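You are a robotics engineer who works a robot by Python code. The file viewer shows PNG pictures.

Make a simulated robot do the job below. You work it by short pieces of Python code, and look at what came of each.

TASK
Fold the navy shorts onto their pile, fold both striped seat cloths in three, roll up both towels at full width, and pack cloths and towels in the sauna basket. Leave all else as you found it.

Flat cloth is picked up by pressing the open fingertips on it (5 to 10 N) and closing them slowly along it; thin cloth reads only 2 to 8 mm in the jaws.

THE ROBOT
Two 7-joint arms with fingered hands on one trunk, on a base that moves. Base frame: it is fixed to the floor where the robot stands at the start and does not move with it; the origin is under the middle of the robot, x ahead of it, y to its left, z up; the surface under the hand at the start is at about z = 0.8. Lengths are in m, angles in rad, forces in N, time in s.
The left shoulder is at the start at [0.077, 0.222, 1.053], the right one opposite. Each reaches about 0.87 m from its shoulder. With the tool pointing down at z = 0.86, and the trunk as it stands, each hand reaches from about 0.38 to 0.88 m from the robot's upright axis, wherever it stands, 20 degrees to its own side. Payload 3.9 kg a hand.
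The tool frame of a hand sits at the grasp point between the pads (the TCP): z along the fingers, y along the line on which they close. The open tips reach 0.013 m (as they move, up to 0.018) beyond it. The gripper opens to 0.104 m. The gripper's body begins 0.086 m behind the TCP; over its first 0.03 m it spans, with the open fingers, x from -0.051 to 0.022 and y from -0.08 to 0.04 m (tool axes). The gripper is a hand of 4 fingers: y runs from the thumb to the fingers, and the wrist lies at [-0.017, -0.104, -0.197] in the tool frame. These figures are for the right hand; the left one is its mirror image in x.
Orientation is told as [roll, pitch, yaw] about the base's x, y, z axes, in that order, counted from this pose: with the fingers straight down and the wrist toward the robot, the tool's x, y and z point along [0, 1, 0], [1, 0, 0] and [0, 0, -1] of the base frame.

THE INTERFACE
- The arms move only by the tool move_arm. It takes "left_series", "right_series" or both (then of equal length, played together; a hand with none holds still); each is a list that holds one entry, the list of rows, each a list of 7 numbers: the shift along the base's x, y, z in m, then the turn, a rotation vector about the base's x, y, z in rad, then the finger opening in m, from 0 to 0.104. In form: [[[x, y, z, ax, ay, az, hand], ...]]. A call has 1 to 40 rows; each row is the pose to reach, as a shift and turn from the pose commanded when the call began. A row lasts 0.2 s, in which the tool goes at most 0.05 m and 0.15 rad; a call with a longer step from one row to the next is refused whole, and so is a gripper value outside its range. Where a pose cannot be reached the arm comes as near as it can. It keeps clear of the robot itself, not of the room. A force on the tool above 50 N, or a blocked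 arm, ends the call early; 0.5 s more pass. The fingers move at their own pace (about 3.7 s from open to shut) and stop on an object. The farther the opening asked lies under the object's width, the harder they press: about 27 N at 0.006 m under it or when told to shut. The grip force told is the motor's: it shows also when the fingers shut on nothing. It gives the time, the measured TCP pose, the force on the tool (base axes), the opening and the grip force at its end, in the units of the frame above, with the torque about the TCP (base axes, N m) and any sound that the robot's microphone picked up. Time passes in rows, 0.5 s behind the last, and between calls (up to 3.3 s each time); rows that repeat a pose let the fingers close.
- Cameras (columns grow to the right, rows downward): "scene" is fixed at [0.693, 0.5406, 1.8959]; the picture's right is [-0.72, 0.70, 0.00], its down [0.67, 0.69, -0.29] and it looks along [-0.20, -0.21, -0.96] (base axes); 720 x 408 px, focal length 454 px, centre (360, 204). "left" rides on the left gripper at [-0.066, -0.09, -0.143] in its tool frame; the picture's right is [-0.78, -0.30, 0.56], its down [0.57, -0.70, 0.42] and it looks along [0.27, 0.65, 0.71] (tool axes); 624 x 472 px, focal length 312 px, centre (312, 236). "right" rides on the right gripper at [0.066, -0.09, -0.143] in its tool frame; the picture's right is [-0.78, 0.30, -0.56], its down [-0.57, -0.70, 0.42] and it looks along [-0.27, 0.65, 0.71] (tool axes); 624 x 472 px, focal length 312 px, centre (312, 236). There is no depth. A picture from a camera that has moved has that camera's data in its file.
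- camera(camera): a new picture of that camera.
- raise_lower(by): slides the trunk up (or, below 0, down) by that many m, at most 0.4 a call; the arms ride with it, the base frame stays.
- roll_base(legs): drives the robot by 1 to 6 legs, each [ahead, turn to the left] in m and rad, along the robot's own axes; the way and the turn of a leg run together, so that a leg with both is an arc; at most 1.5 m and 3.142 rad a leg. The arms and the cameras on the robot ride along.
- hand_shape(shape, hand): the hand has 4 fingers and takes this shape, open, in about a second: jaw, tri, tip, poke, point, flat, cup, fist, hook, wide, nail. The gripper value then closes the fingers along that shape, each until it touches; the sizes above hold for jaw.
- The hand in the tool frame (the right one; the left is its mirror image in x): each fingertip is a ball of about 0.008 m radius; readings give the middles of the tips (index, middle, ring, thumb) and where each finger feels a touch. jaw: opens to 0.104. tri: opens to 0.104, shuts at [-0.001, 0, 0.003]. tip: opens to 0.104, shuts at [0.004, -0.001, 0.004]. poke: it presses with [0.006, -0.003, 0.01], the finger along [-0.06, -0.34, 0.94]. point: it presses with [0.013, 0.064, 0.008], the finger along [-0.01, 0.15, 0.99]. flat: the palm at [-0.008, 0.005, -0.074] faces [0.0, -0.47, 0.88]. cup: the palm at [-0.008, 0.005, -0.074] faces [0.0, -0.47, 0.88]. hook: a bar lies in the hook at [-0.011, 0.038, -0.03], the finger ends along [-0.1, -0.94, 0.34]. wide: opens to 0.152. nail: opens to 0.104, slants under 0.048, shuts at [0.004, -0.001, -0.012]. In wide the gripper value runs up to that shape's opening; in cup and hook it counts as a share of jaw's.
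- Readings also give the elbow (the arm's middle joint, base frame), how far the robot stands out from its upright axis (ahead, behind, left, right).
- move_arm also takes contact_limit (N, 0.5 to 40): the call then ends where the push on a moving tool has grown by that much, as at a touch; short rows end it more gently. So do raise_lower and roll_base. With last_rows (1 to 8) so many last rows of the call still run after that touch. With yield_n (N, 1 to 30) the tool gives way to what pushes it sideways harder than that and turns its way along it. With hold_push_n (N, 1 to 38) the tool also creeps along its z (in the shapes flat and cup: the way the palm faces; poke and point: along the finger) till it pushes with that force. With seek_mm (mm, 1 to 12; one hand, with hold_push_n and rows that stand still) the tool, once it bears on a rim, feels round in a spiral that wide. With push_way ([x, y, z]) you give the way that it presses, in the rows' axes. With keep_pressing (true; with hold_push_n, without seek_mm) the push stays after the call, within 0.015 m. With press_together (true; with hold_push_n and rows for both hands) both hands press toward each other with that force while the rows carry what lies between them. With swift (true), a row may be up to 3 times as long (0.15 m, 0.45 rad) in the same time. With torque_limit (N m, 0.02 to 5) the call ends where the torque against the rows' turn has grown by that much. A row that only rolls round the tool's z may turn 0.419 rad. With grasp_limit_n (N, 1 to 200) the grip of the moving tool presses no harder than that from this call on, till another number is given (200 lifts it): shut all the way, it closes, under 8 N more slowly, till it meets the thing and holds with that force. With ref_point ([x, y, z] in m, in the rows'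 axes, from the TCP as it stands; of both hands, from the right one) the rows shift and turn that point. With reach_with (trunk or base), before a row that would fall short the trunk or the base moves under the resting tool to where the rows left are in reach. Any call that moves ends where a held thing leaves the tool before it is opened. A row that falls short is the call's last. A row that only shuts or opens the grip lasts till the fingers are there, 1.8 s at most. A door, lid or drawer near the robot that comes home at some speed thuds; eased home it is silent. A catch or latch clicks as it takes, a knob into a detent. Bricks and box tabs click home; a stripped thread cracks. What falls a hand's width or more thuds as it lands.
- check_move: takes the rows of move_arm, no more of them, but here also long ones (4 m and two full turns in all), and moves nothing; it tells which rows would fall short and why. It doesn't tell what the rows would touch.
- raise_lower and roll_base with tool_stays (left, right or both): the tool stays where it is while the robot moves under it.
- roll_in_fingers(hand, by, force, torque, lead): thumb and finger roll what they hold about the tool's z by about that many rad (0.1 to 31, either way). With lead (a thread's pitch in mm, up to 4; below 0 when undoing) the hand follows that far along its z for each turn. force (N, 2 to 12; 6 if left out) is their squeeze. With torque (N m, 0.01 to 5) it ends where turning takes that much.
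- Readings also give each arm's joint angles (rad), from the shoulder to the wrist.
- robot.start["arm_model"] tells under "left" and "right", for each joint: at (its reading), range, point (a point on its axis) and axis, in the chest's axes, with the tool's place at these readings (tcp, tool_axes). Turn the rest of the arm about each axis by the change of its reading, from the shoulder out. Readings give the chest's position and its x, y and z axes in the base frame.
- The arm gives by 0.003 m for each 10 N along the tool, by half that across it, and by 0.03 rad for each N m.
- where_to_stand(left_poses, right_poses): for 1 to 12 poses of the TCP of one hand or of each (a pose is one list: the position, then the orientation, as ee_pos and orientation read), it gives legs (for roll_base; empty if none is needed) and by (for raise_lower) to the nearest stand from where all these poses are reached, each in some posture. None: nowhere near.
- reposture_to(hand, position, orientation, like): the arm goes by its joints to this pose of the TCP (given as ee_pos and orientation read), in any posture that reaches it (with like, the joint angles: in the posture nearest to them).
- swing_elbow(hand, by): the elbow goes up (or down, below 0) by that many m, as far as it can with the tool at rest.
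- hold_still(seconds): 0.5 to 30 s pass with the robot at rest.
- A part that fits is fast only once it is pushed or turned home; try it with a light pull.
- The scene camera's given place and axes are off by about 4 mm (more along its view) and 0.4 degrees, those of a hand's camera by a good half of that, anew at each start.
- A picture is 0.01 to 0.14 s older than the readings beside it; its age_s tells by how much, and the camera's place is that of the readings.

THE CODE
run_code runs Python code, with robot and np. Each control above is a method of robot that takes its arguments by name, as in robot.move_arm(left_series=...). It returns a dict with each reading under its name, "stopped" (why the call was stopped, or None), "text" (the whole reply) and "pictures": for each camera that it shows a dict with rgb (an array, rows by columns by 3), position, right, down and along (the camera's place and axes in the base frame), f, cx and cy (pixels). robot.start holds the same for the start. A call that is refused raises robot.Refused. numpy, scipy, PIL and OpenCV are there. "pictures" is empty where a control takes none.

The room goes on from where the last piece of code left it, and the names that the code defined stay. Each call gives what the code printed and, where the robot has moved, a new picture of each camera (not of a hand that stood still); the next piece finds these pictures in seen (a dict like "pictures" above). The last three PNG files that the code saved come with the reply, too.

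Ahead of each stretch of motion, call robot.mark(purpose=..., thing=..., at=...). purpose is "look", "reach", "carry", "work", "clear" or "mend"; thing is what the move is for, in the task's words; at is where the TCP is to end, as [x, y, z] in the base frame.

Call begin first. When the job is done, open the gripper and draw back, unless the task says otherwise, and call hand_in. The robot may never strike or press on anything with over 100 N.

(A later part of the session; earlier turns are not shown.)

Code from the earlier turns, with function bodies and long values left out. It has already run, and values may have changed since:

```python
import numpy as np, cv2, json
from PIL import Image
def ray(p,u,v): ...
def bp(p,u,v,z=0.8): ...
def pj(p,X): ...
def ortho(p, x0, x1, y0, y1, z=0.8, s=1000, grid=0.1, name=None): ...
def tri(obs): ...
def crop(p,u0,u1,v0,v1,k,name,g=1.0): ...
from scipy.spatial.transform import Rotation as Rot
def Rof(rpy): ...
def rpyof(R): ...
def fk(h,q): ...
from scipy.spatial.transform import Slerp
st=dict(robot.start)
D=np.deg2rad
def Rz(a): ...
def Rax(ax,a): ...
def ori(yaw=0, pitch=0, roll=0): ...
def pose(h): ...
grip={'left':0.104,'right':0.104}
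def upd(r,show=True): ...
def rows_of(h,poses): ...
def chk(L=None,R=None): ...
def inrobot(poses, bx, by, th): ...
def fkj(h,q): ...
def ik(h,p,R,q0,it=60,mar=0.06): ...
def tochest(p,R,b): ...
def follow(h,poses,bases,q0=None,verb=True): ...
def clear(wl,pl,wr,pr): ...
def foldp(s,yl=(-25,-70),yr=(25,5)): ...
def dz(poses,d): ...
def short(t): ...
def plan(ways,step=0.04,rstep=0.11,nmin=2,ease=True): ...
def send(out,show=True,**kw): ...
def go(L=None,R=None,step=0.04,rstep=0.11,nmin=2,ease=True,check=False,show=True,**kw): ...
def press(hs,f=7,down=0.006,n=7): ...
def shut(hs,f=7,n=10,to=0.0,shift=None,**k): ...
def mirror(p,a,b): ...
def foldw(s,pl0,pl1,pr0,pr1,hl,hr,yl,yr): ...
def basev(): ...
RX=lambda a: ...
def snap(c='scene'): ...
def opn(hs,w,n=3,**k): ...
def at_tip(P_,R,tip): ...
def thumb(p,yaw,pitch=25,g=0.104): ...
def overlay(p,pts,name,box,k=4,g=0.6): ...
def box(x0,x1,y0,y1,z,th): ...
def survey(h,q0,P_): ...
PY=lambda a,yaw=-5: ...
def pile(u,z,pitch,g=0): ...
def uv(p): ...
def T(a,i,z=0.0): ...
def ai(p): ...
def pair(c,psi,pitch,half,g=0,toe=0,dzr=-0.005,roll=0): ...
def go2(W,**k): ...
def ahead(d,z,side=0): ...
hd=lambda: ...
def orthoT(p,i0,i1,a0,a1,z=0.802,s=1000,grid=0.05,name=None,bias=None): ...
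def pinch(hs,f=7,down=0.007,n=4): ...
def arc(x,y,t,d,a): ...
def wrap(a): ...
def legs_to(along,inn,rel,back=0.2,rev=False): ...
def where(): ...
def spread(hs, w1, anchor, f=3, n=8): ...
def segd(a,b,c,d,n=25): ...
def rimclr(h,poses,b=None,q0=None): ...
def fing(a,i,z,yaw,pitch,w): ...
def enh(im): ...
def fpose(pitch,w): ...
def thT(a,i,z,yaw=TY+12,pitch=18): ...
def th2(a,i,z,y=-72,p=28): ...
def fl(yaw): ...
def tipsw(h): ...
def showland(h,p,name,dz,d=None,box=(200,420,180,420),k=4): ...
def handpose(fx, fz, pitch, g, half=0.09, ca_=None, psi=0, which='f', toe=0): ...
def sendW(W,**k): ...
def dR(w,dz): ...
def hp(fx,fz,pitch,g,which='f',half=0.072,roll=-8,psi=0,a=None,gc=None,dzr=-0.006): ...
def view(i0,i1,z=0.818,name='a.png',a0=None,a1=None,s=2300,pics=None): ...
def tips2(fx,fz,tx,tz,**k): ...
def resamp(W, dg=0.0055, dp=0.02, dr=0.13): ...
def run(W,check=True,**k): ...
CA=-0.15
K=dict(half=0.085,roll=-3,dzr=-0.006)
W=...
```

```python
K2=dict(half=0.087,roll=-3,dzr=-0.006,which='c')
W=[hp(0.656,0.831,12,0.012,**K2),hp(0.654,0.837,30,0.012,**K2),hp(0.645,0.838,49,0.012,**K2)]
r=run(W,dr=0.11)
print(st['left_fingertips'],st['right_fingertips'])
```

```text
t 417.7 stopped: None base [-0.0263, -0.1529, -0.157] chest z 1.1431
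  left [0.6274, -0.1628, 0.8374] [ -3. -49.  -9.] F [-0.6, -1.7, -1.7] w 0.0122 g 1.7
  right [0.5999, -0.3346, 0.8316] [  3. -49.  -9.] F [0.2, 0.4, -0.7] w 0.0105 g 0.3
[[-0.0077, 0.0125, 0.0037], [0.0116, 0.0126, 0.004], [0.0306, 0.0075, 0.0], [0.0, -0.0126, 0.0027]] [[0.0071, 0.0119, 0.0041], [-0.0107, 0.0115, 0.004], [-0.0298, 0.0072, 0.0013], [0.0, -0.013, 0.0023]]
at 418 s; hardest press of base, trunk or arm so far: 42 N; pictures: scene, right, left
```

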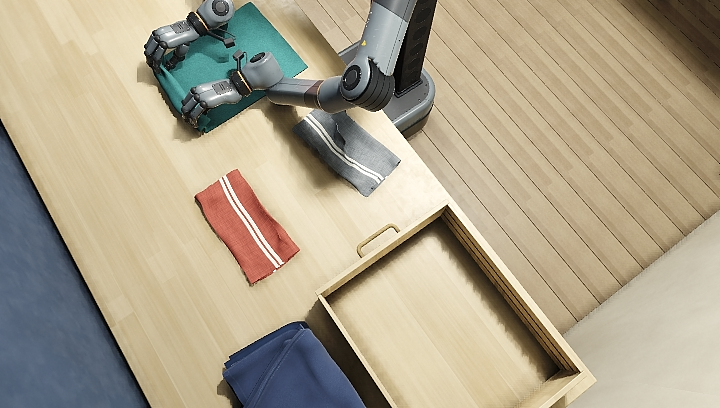

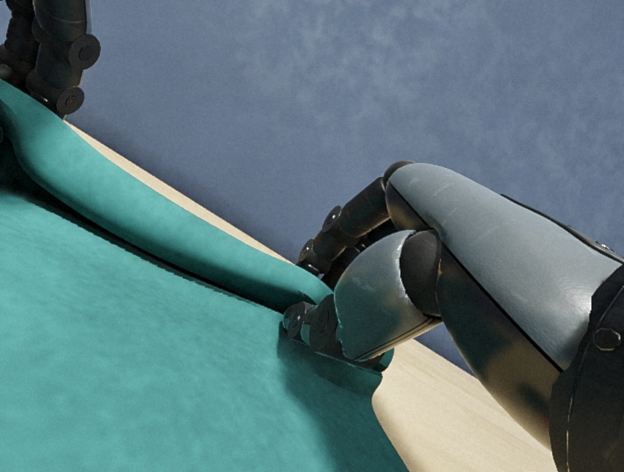

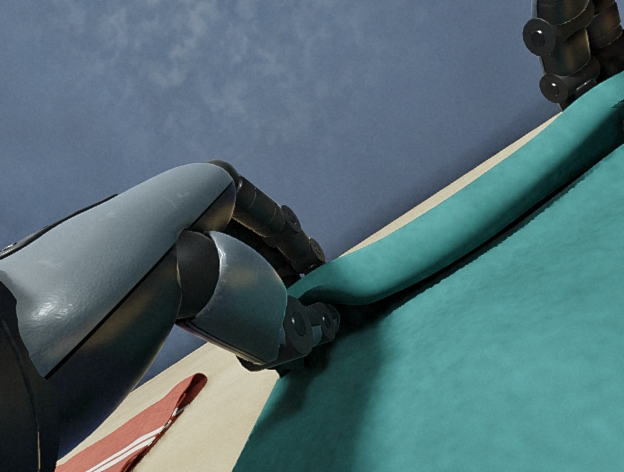

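```python
K=dict(half=0.087,roll=-3,dzr=-0.006)
W=[tips2(0.653,0.843,0.622,0.8225,**K),tips2(0.645,0.841,0.600,0.8225,**K),tips2(0.632,0.841,0.575,0.823,**K),tips2(0.622,0.840,0.560,0.825,**K)]
r=run(W)
view(0.56,0.70,z=0.822)
```

```text
t 420.0 stopped: None base [-0.0263, -0.1529, -0.157] chest z 1.1435
  left [0.5739, -0.1546, 0.8363] [ -3. -14.  -9.] F [-0.1, -0.3, -0.2] w 0.0464 g 0.0
  right [0.547, -0.3264, 0.8303] [  3. -14.  -9.] F [0.1, 0.7, -0.1] w 0.0462 g 0.1
at 420 s; hardest press of base, trunk or arm so far: 42 N; pictures: scene, right, left, a.png
```

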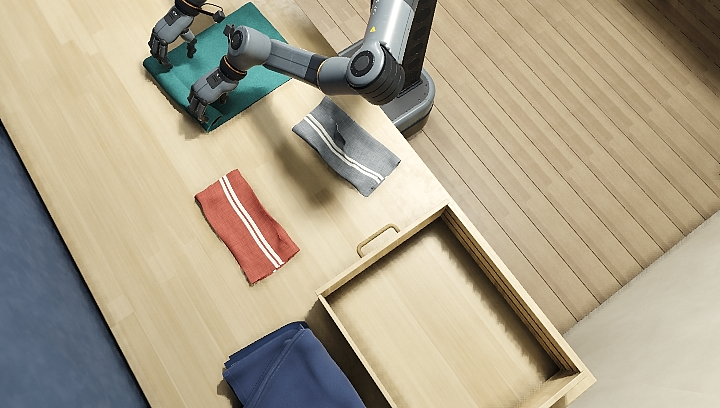

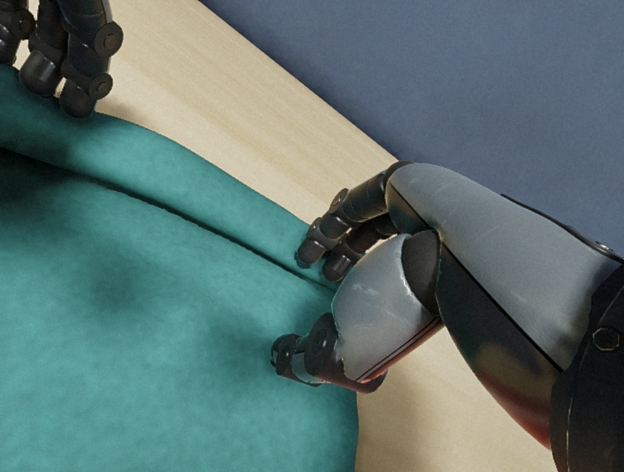

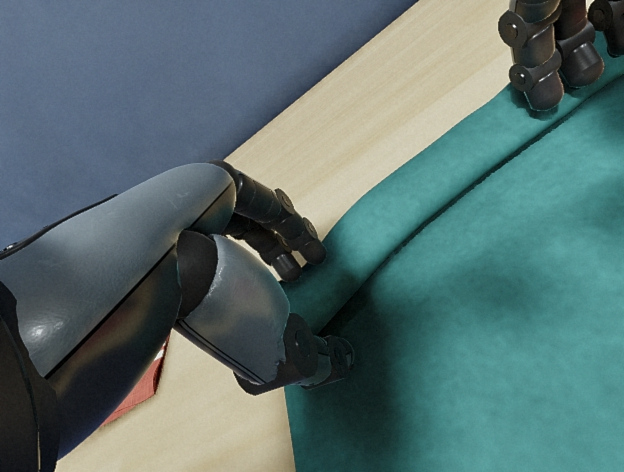

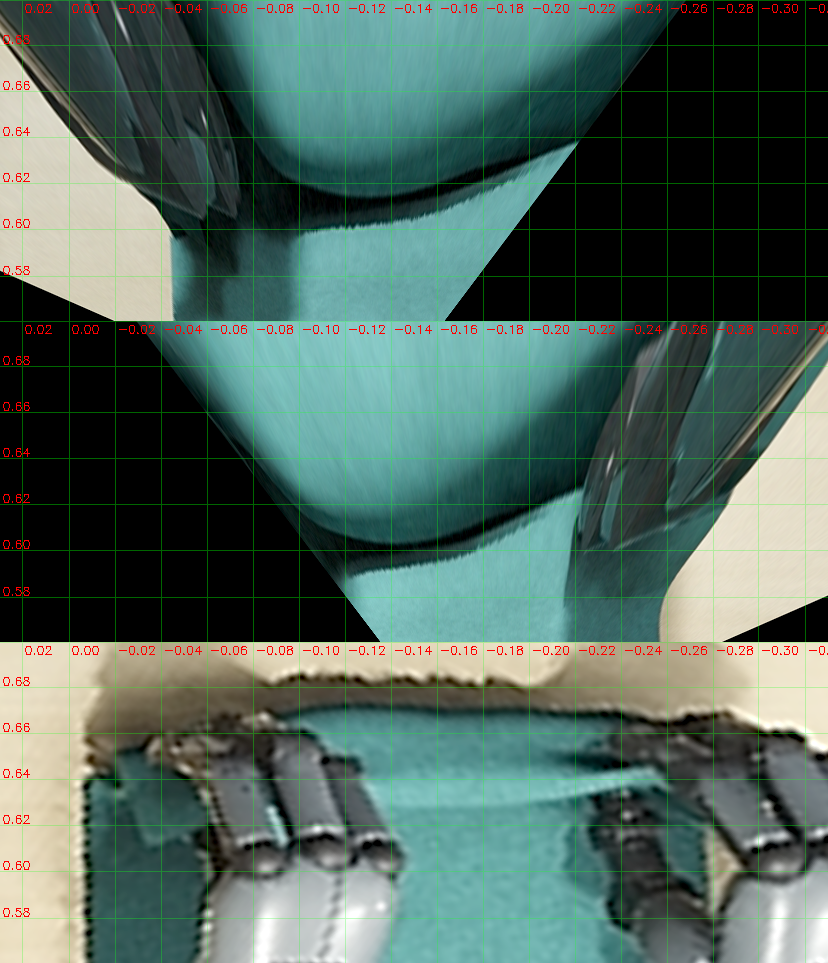

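```python
def fresh(): return {c:snap(c) for c in('left','right','scene')}
view(0.56,0.70,z=0.818)
crop(seen['scene'],130,250,30,150,8,'c.png',0.6)
```

```text
at 420 s; hardest press of base, trunk or arm so far: 42 N; pictures: a.png, c.png
```

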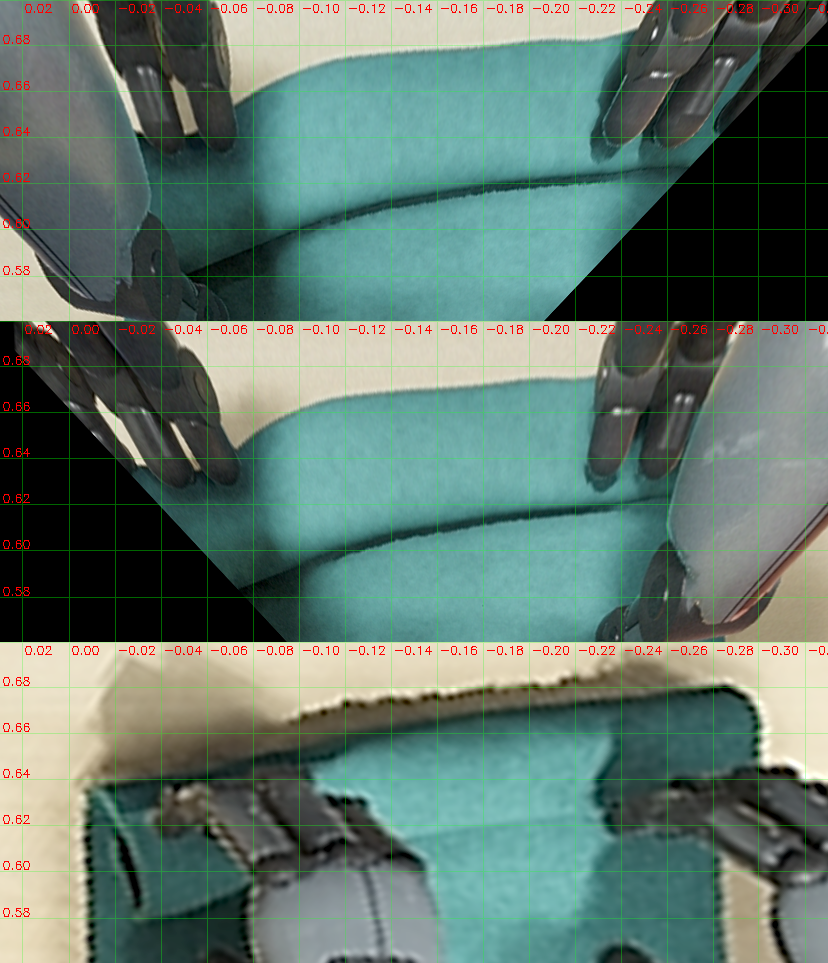

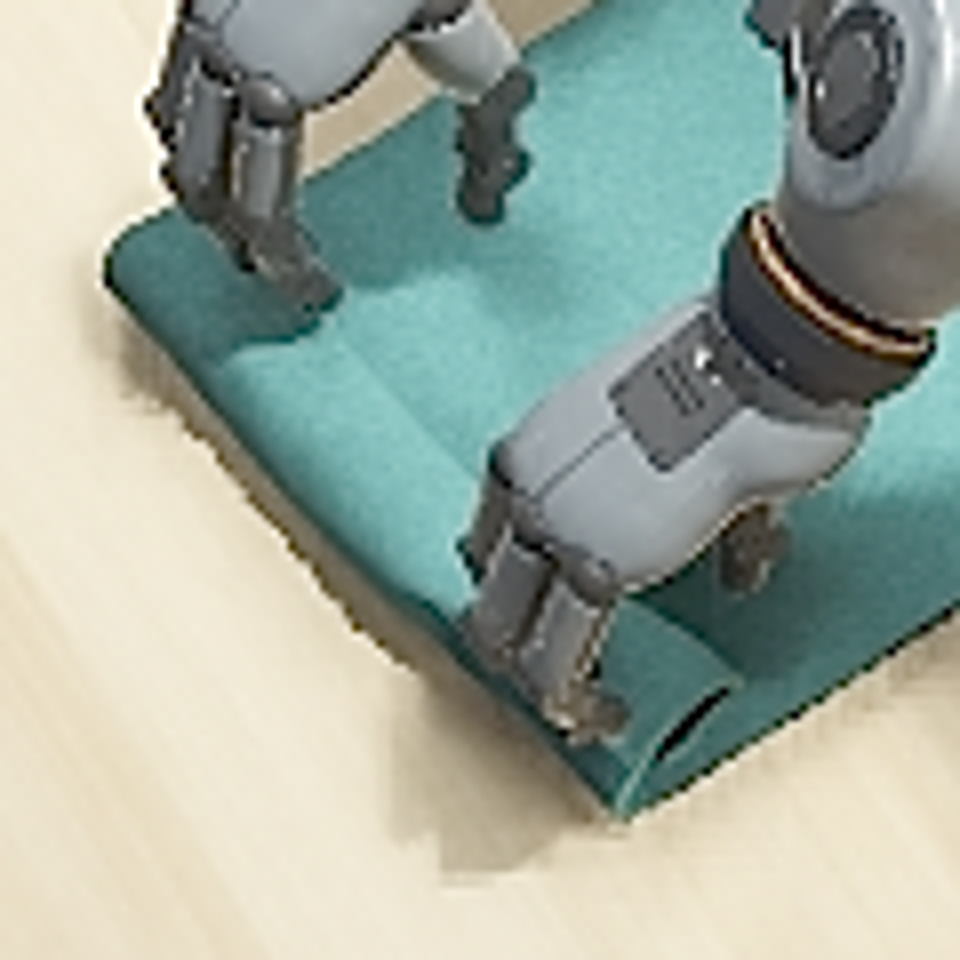

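```python
def run1(h,W,check=True,**k):
    i=0 if h=='left' else 1;o='right' if h=='left' else 'left';co=(*pose(o),grip[o])
    W2=[((w[0],co) if i==0 else (co,w[1])) for w in W]
    kk={a:k.pop(a) for a in('dg','dp','dr') if a in k};X=[x[i] for x in resamp(W2,**kk)]
    if check:
        t=short(chk(X[:40] if i==0 else None,X[:40] if i==1 else None))
        if check=='only' or 'every row' not in t:print('CHECK',len(X),t);return None
    return send({h:X},**k)
K=dict(half=0.09,roll=-3,dzr=-0.006)
W=[tips2(0.630,0.853,0.568,0.842,**K),tips2(0.685,0.850,0.622,0.850,**K),tips2(0.694,0.8165,0.632,0.835,**K),
   tips2(0.682,0.8165,0.635,0.8245,**K),tips2(0.669,0.821,0.636,0.8245,**K),tips2(0.657,0.830,0.636,0.8245,**K)]
w=W[-1];W+=[tuple((a[0],a[1],0.0) for a in w)]
robot.mark(purpose='mend',thing='teal towel',at=W[-1][1][0].tolist())
r=run1('right',W,grasp_limit_n=10)
print(st['right_fingertips'])
```

```text
t 423.9 stopped: None base [-0.0263, -0.1529, -0.157] chest z 1.1426
  left [0.5739, -0.1544, 0.8364] [ -3. -14.  -9.] F [-0.1, -0.5, -0.5] w 0.0466 g 0.2
  right [0.6009, -0.3381, 0.8262] [  3. -14.  -9.] F [1.2, 0.1, 1.7] w 0.0 g 0.1
[[0.0082, 0.0096, 0.0052], [-0.0104, 0.0058, 0.0055], [-0.03, 0.0028, 0.0011], [-0.0001, -0.0165, 0.0036]]
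at 424 s; hardest press of base, trunk or arm so far: 42 N; pictures: scene, right
```

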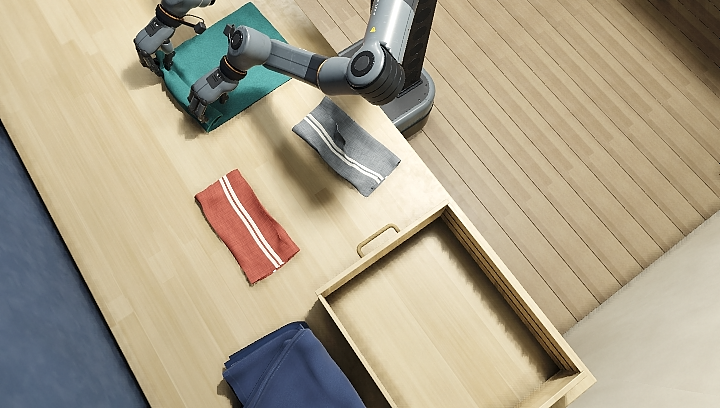

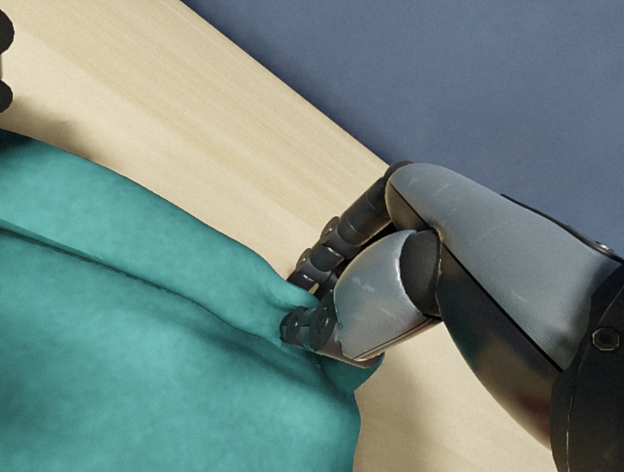

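```python
p=snap('right');crop(p,180,420,200,430,4,'a.png',0.6)
r=upd(robot.camera(camera='left'));print(st['right_fingertips'])
crop(r['pictures']['left'],400,624,0,220,4,'b.png',0.6)
```

```text
t None stopped: None base None chest z 0
[[0.0082, 0.0096, 0.0052], [-0.0104, 0.0058, 0.0055], [-0.03, 0.0028, 0.0011], [-0.0001, -0.0165, 0.0036]]
at 424 s; hardest press of base, trunk or arm so far: 42 N; pictures: a.png, b.png
```

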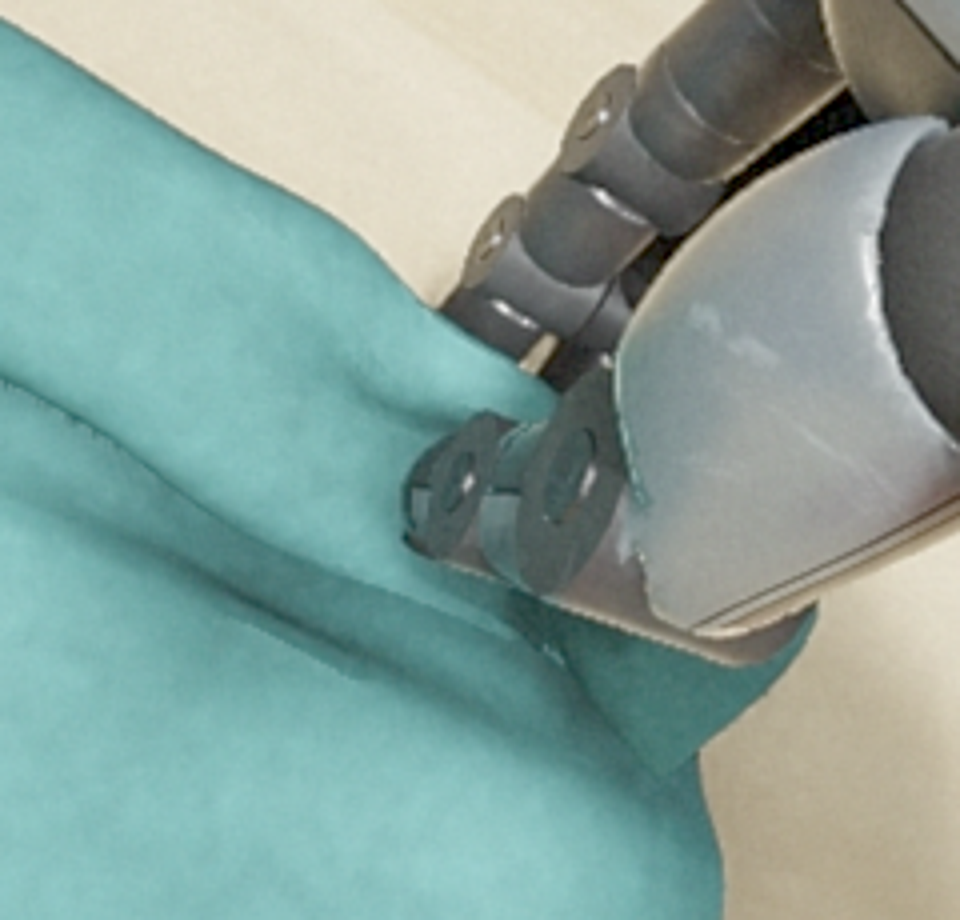

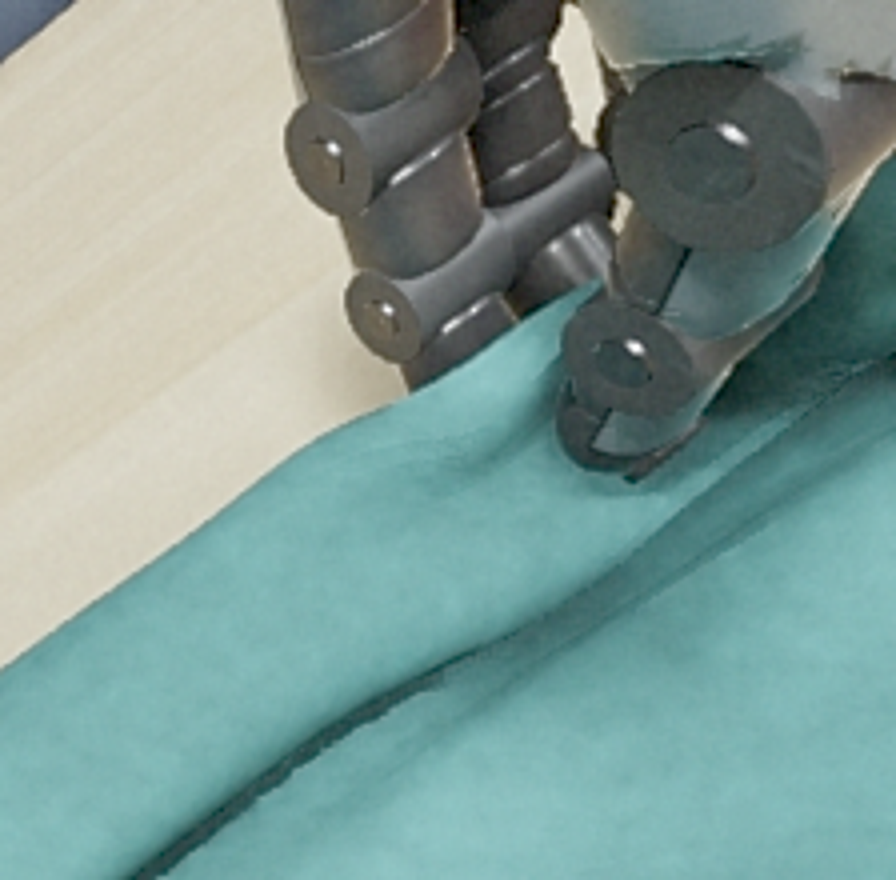

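```python
K2=dict(half=0.09,roll=-3,dzr=-0.006,which='c',gc=0.0)
r=upd(robot.move_arm(right_series=[[[0,0,0.002,0,0,0,0]]*2],grasp_limit_n=20))
W=[hp(0.643,0.850,24,0,**K2),hp(0.618,0.854,35,0,**K2),hp(0.595,0.843,44,0,**K2)]
r=run1('right',W,dp=0.012,dr=0.1)
print(st['right_fingertips'])
```

```text
t 425.1 stopped: None base [-0.0263, -0.1529, -0.157] chest z 1.1426
  left [0.5738, -0.1546, 0.8365] [ -3. -14.  -9.] F [-0.4, -0.7, -0.6] w 0.0466 g 0.0
  right [0.6004, -0.3382, 0.8268] [  3. -14.  -9.] F [0.6, 0.2, 0.5] w 0.0 g 20.2
t 426.8 stopped: None base [-0.0263, -0.1529, -0.157] chest z 1.1433
  left [0.5741, -0.1544, 0.8363] [ -3. -14.  -9.] F [-0.3, -0.7, -0.5] w 0.0466 g 0.1
  right [0.5503, -0.3286, 0.8377] [  3. -44.  -9.] F [0.5, 0.8, -0.3] w 0.0 g 20.2
[[0.0072, 0.0082, 0.0055], [-0.0116, 0.0064, 0.0067], [-0.0289, 0.0008, 0.0012], [0.0, -0.012, 0.0037]]
at 427 s; hardest press of base, trunk or arm so far: 42 N; pictures: scene, right
```

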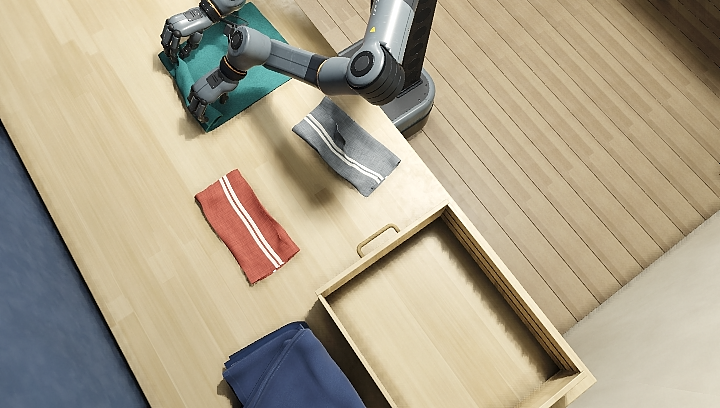

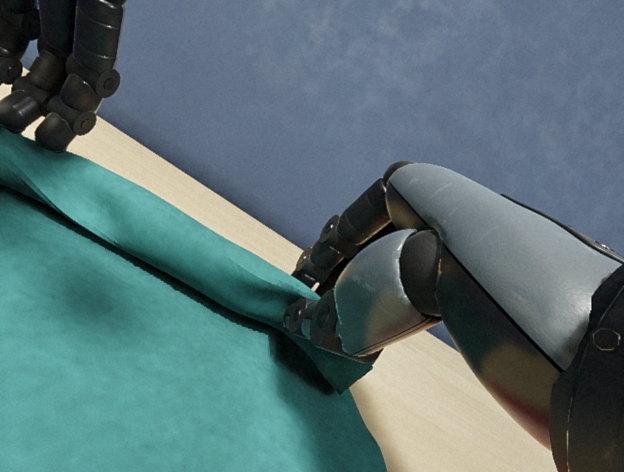

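```python
f_=fresh();crop(f_['left'],240,624,0,400,2,'a.png',0.6);crop(f_['right'],0,420,80,440,2,'b.png',0.6)
orthoT(f_['scene'],0.28,0.70,-0.33,0.03,z=0.815,s=2000,grid=0.02,name='c.png');
```

```text
at 427 s; hardest press of base, trunk or arm so far: 42 N; pictures: a.png, b.png, c.png
```

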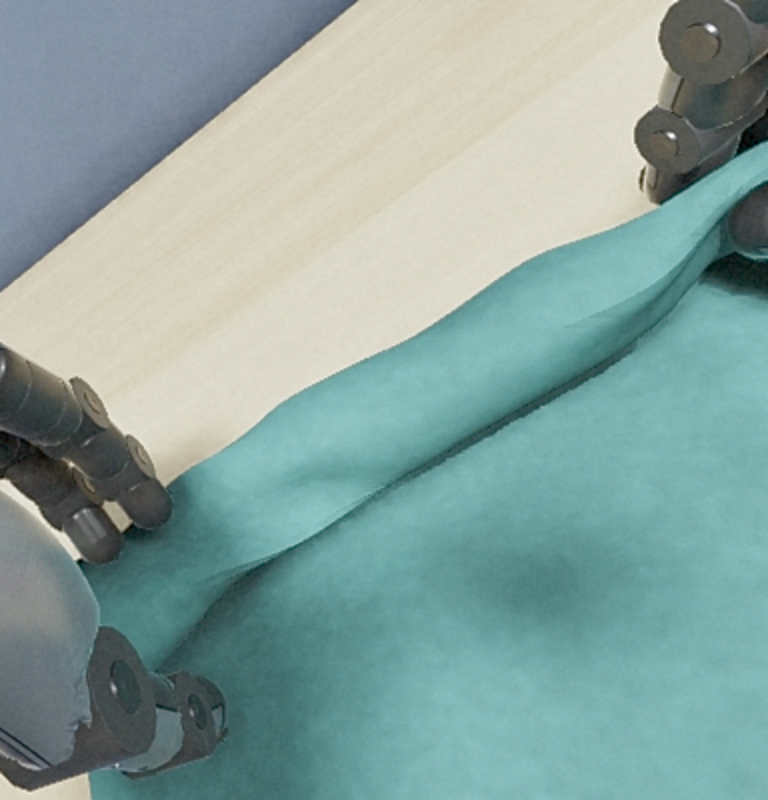

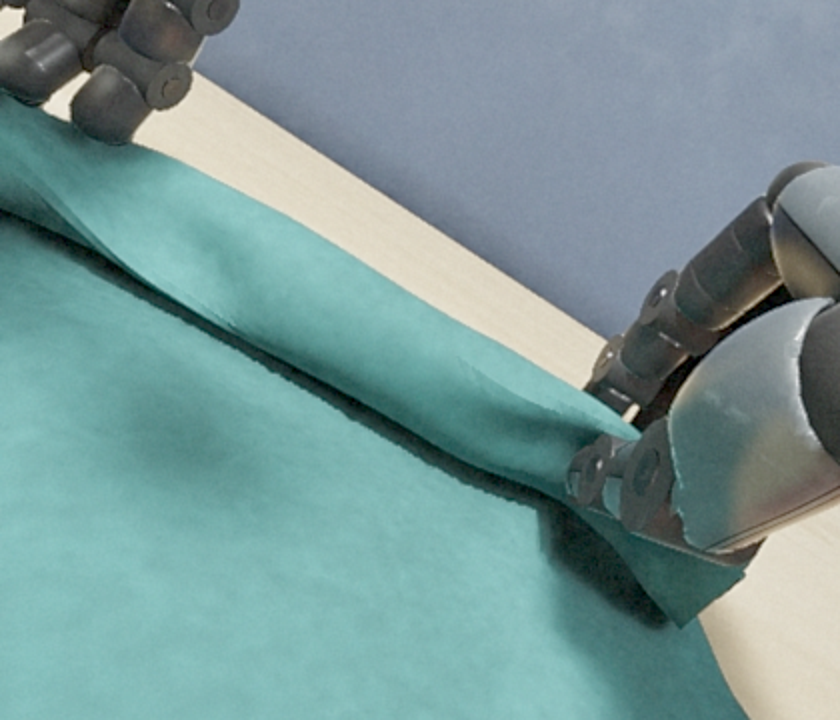

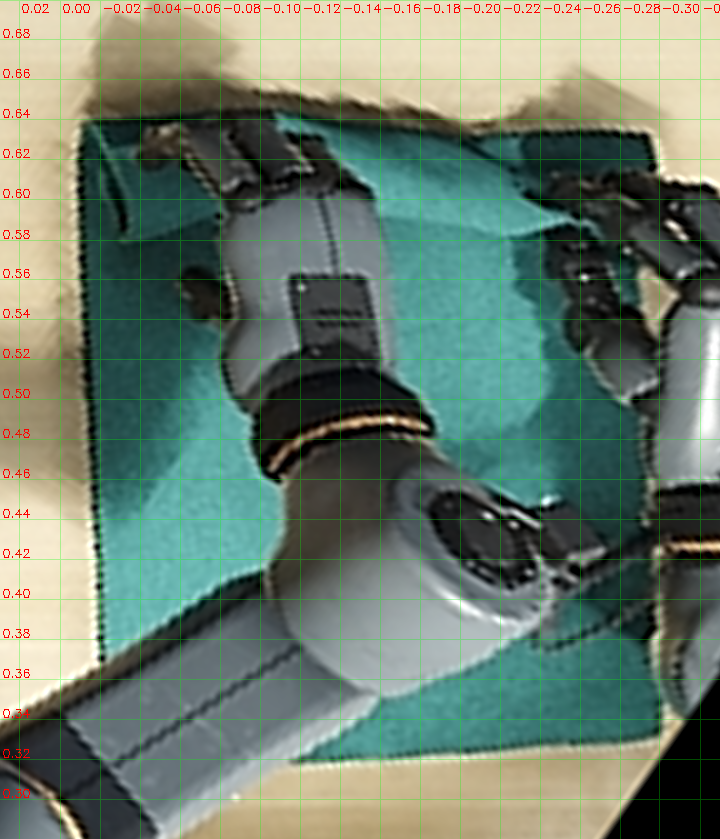

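```python
K=dict(half=0.09,roll=-3,dzr=-0.006)
W=[hp(0.585,0.835,44,0,**K2),tips2(0.590,0.838,0.568,0.8225,**K),tips2(0.589,0.836,0.550,0.8225,**K),tips2(0.589,0.838,0.535,0.824,**K)]
r=run1('right',W,dp=0.008,dr=0.1)
f_=fresh();view(0.53,0.67,z=0.818,pics=f_);crop(f_['left'],240,624,0,400,2,'b.png',0.6)
```

```text
t 429.0 stopped: None base [-0.0263, -0.1529, -0.157] chest z 1.1424
  left [0.574, -0.1545, 0.8365] [ -3. -14.  -9.] F [-0.3, -0.7, -0.5] w 0.0466 g 0.1
  right [0.5177, -0.3259, 0.8284] [  3. -14.  -9.] F [0.5, 0.5, -0.4] w 0.0376 g 0.0
at 429 s; hardest press of base, trunk or arm so far: 42 N; pictures: scene, right, a.png, b.png
```

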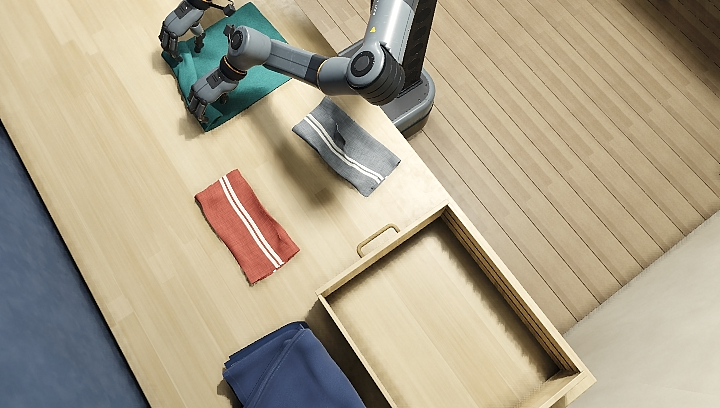

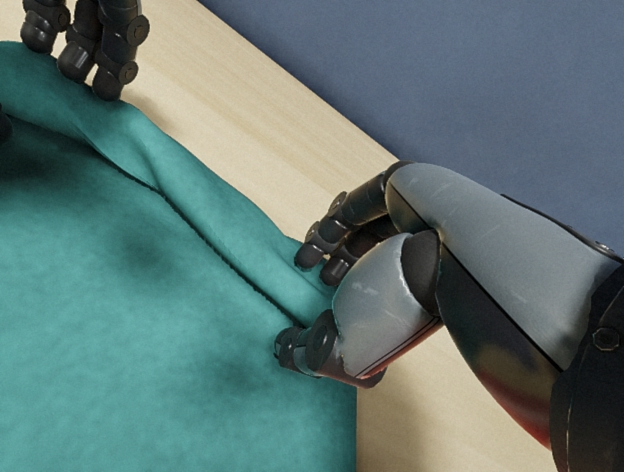

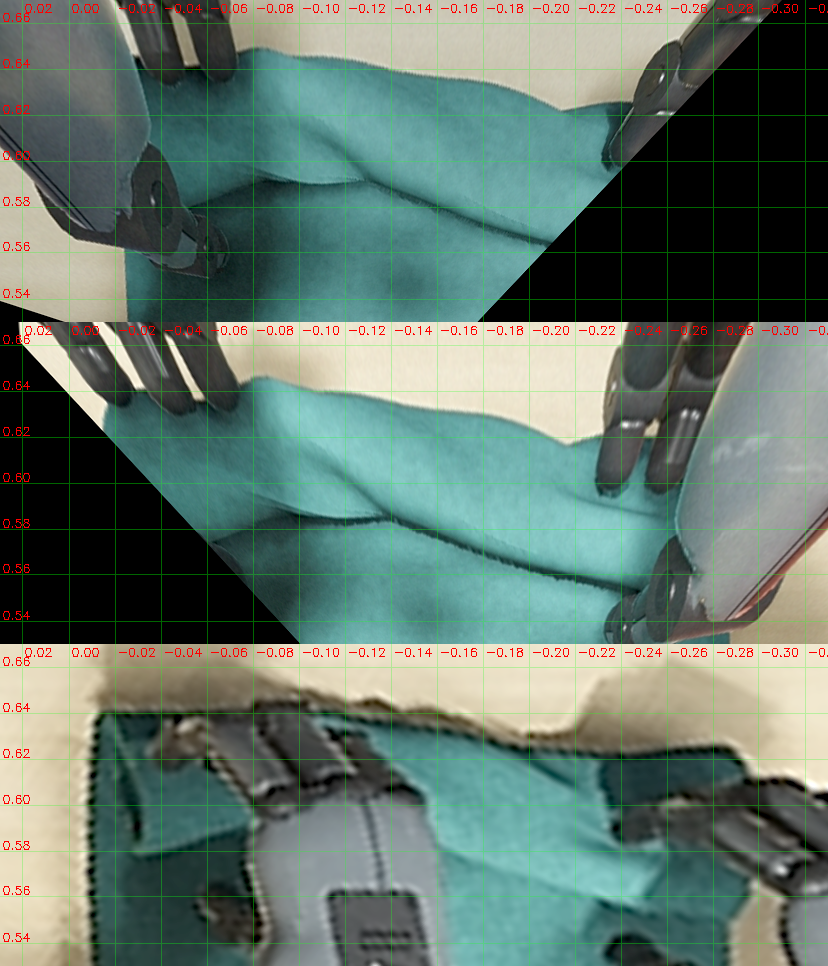

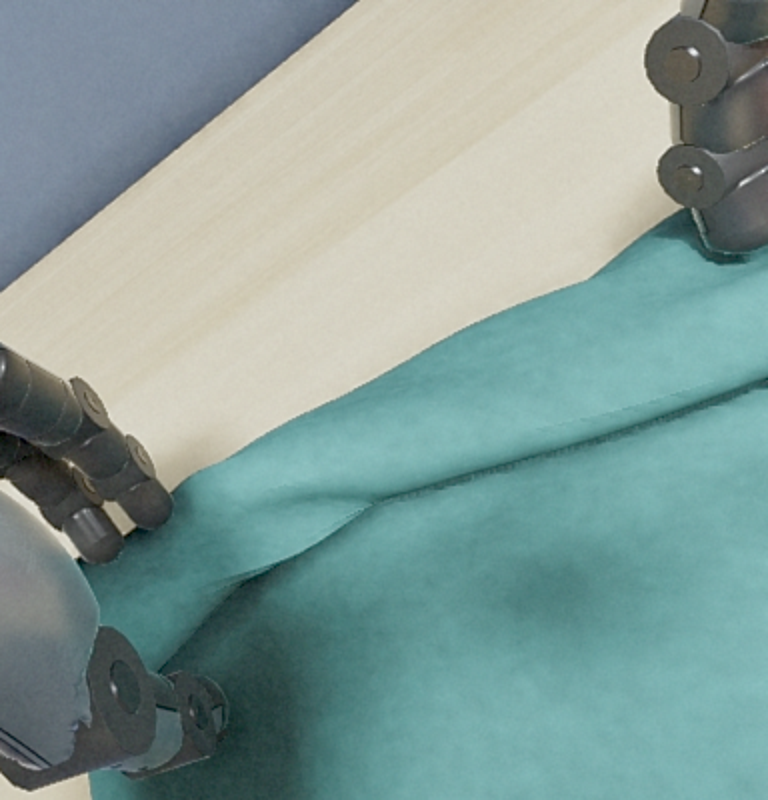

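```python
K=dict(half=0.082,roll=-3,dzr=-0.005)
W=[tips2(0.628,0.852,0.560,0.835,**K),tips2(0.655,0.846,0.571,0.836,**K),tips2(0.658,0.8165,0.570,0.8235,**K),
   tips2(0.640,0.8165,0.579,0.823,**K),tips2(0.624,0.819,0.591,0.823,**K)]
W+=[tuple((a[0],a[1],0.01) for a in W[-1])]
robot.mark(purpose='mend',thing='teal towel',at=W[-1][0][0].tolist())
r=run1('left',W,grasp_limit_n=10)
print(st['left_fingertips'])
f_=fresh();crop(f_['right'],0,400,0,360,2,'a.png',0.6)
```

```text
t 433.3 stopped: None base [-0.0263, -0.1529, -0.157] chest z 1.137
  left [0.5911, -0.1618, 0.8246] [-3.  7. -9.] F [-0.4, -0.1, 1.1] w 0.0082 g 3.8
  right [0.5176, -0.3258, 0.8286] [  3. -14.  -9.] F [0.4, 0.3, -0.6] w 0.0382 g 0.0
[[-0.0088, 0.0109, 0.0039], [0.0112, 0.0118, 0.0022], [0.0299, 0.0071, 0.0007], [0.0006, -0.0115, 0.0016]]
at 433 s; hardest press of base, trunk or arm so far: 42 N; pictures: scene, left, a.png
```

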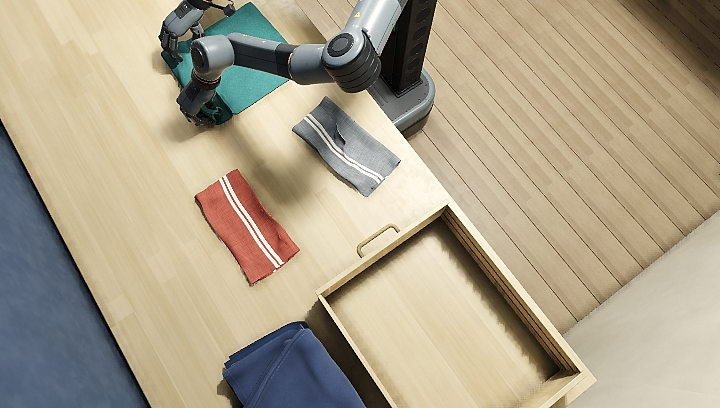

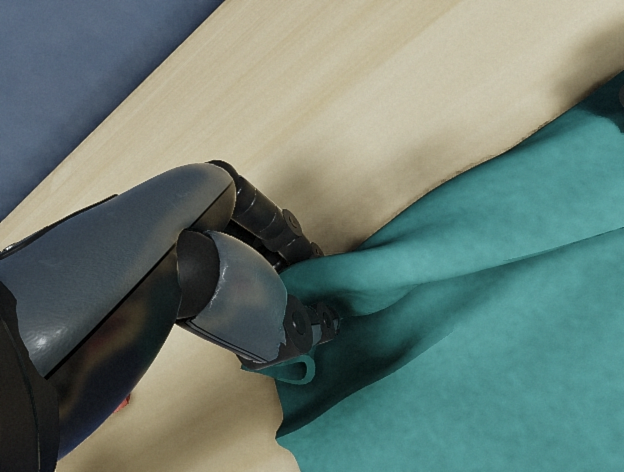

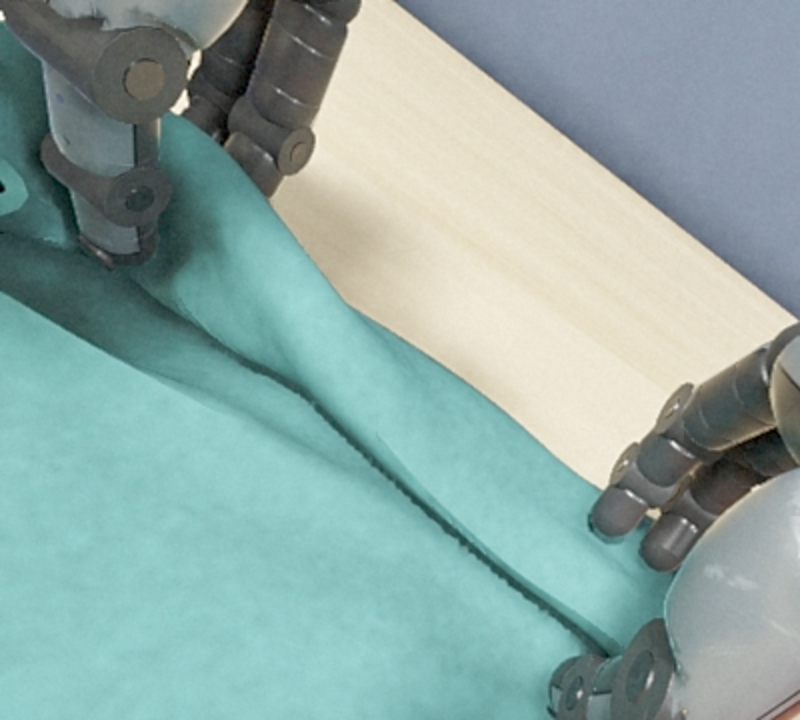

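```python
K2=dict(half=0.084,roll=-3,dzr=-0.005,which='c',gc=0.002)
W=[hp(0.614,0.843,12,0,**K2),hp(0.604,0.848,32,0,**K2),hp(0.585,0.842,48,0,**K2)]
r=run1('left',W,dp=0.01,dr=0.11)
print(st['left_fingertips'])
f_=fresh();crop(f_['right'],0,400,0,360,2,'a.png',0.6)
orthoT(f_['scene'],0.28,0.70,-0.33,0.03,z=0.815,s=2000,grid=0.02,name='c.png');
```

```text
t 435.7 stopped: None base [-0.0263, -0.1529, -0.157] chest z 1.1373
  left [0.5669, -0.1564, 0.8416] [ -3. -48.  -9.] F [-0.3, -1.4, -1.8] w 0.0044 g 9.9
  right [0.5176, -0.3258, 0.8286] [  3. -14.  -9.] F [0.5, 0.2, -0.5] w 0.0382 g 0.1
[[-0.0081, 0.0109, 0.0054], [0.0104, 0.0107, 0.0034], [0.0304, 0.0048, 0.0009], [-0.0002, -0.0103, 0.0018]]
at 436 s; hardest press of base, trunk or arm so far: 42 N; pictures: scene, left, a.png, c.png
```

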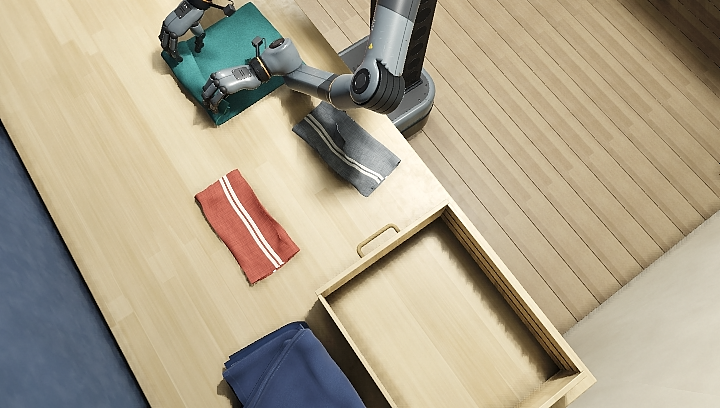

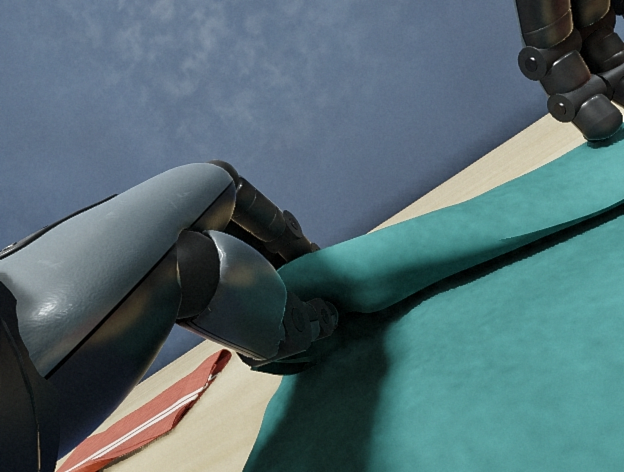

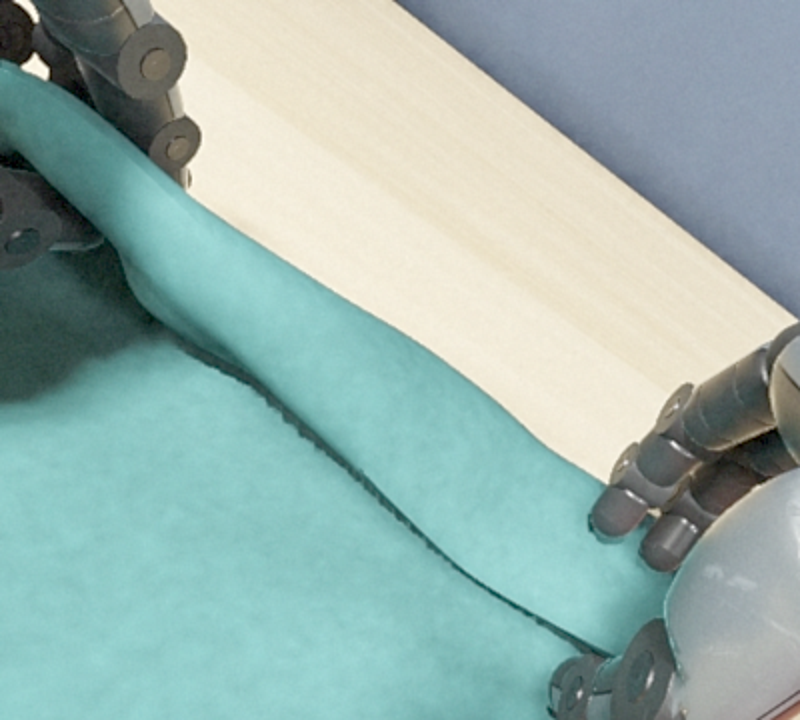

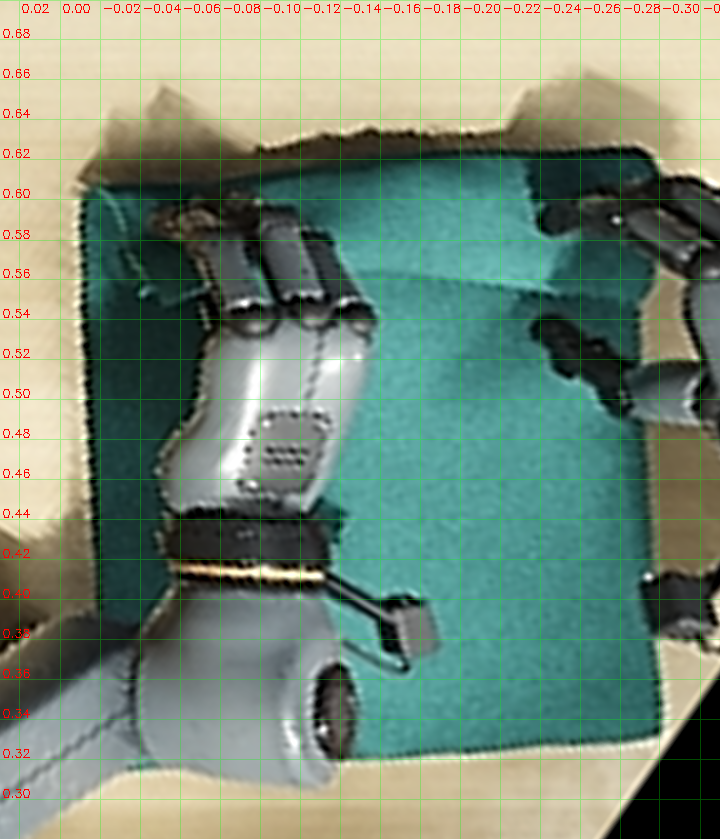

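```python
K=dict(half=0.084,roll=-3,dzr=-0.005)
W=[hp(0.581,0.838,46,0,**K2),tips2(0.588,0.841,0.564,0.8235,**K),tips2(0.586,0.841,0.545,0.8235,**K),tips2(0.585,0.843,0.528,0.825,**K)]
r=run1('left',W,dp=0.008,dr=0.11)
f_=fresh();view(0.51,0.66,z=0.82,pics=f_);crop(f_['scene'],140,260,30,150,8,'c.png',0.6)
```

```text
t 438.0 stopped: None base [-0.0263, -0.1529, -0.157] chest z 1.1368
  left [0.5392, -0.1521, 0.8388] [ -3. -18.  -9.] F [-0.5, -0.4, -0.6] w 0.0416 g 0.1
  right [0.5176, -0.3258, 0.8286] [  3. -14.  -9.] F [0.6, 0.2, -0.3] w 0.0382 g 0.1
at 438 s; hardest press of base, trunk or arm so far: 42 N; pictures: scene, left, a.png, c.png
```

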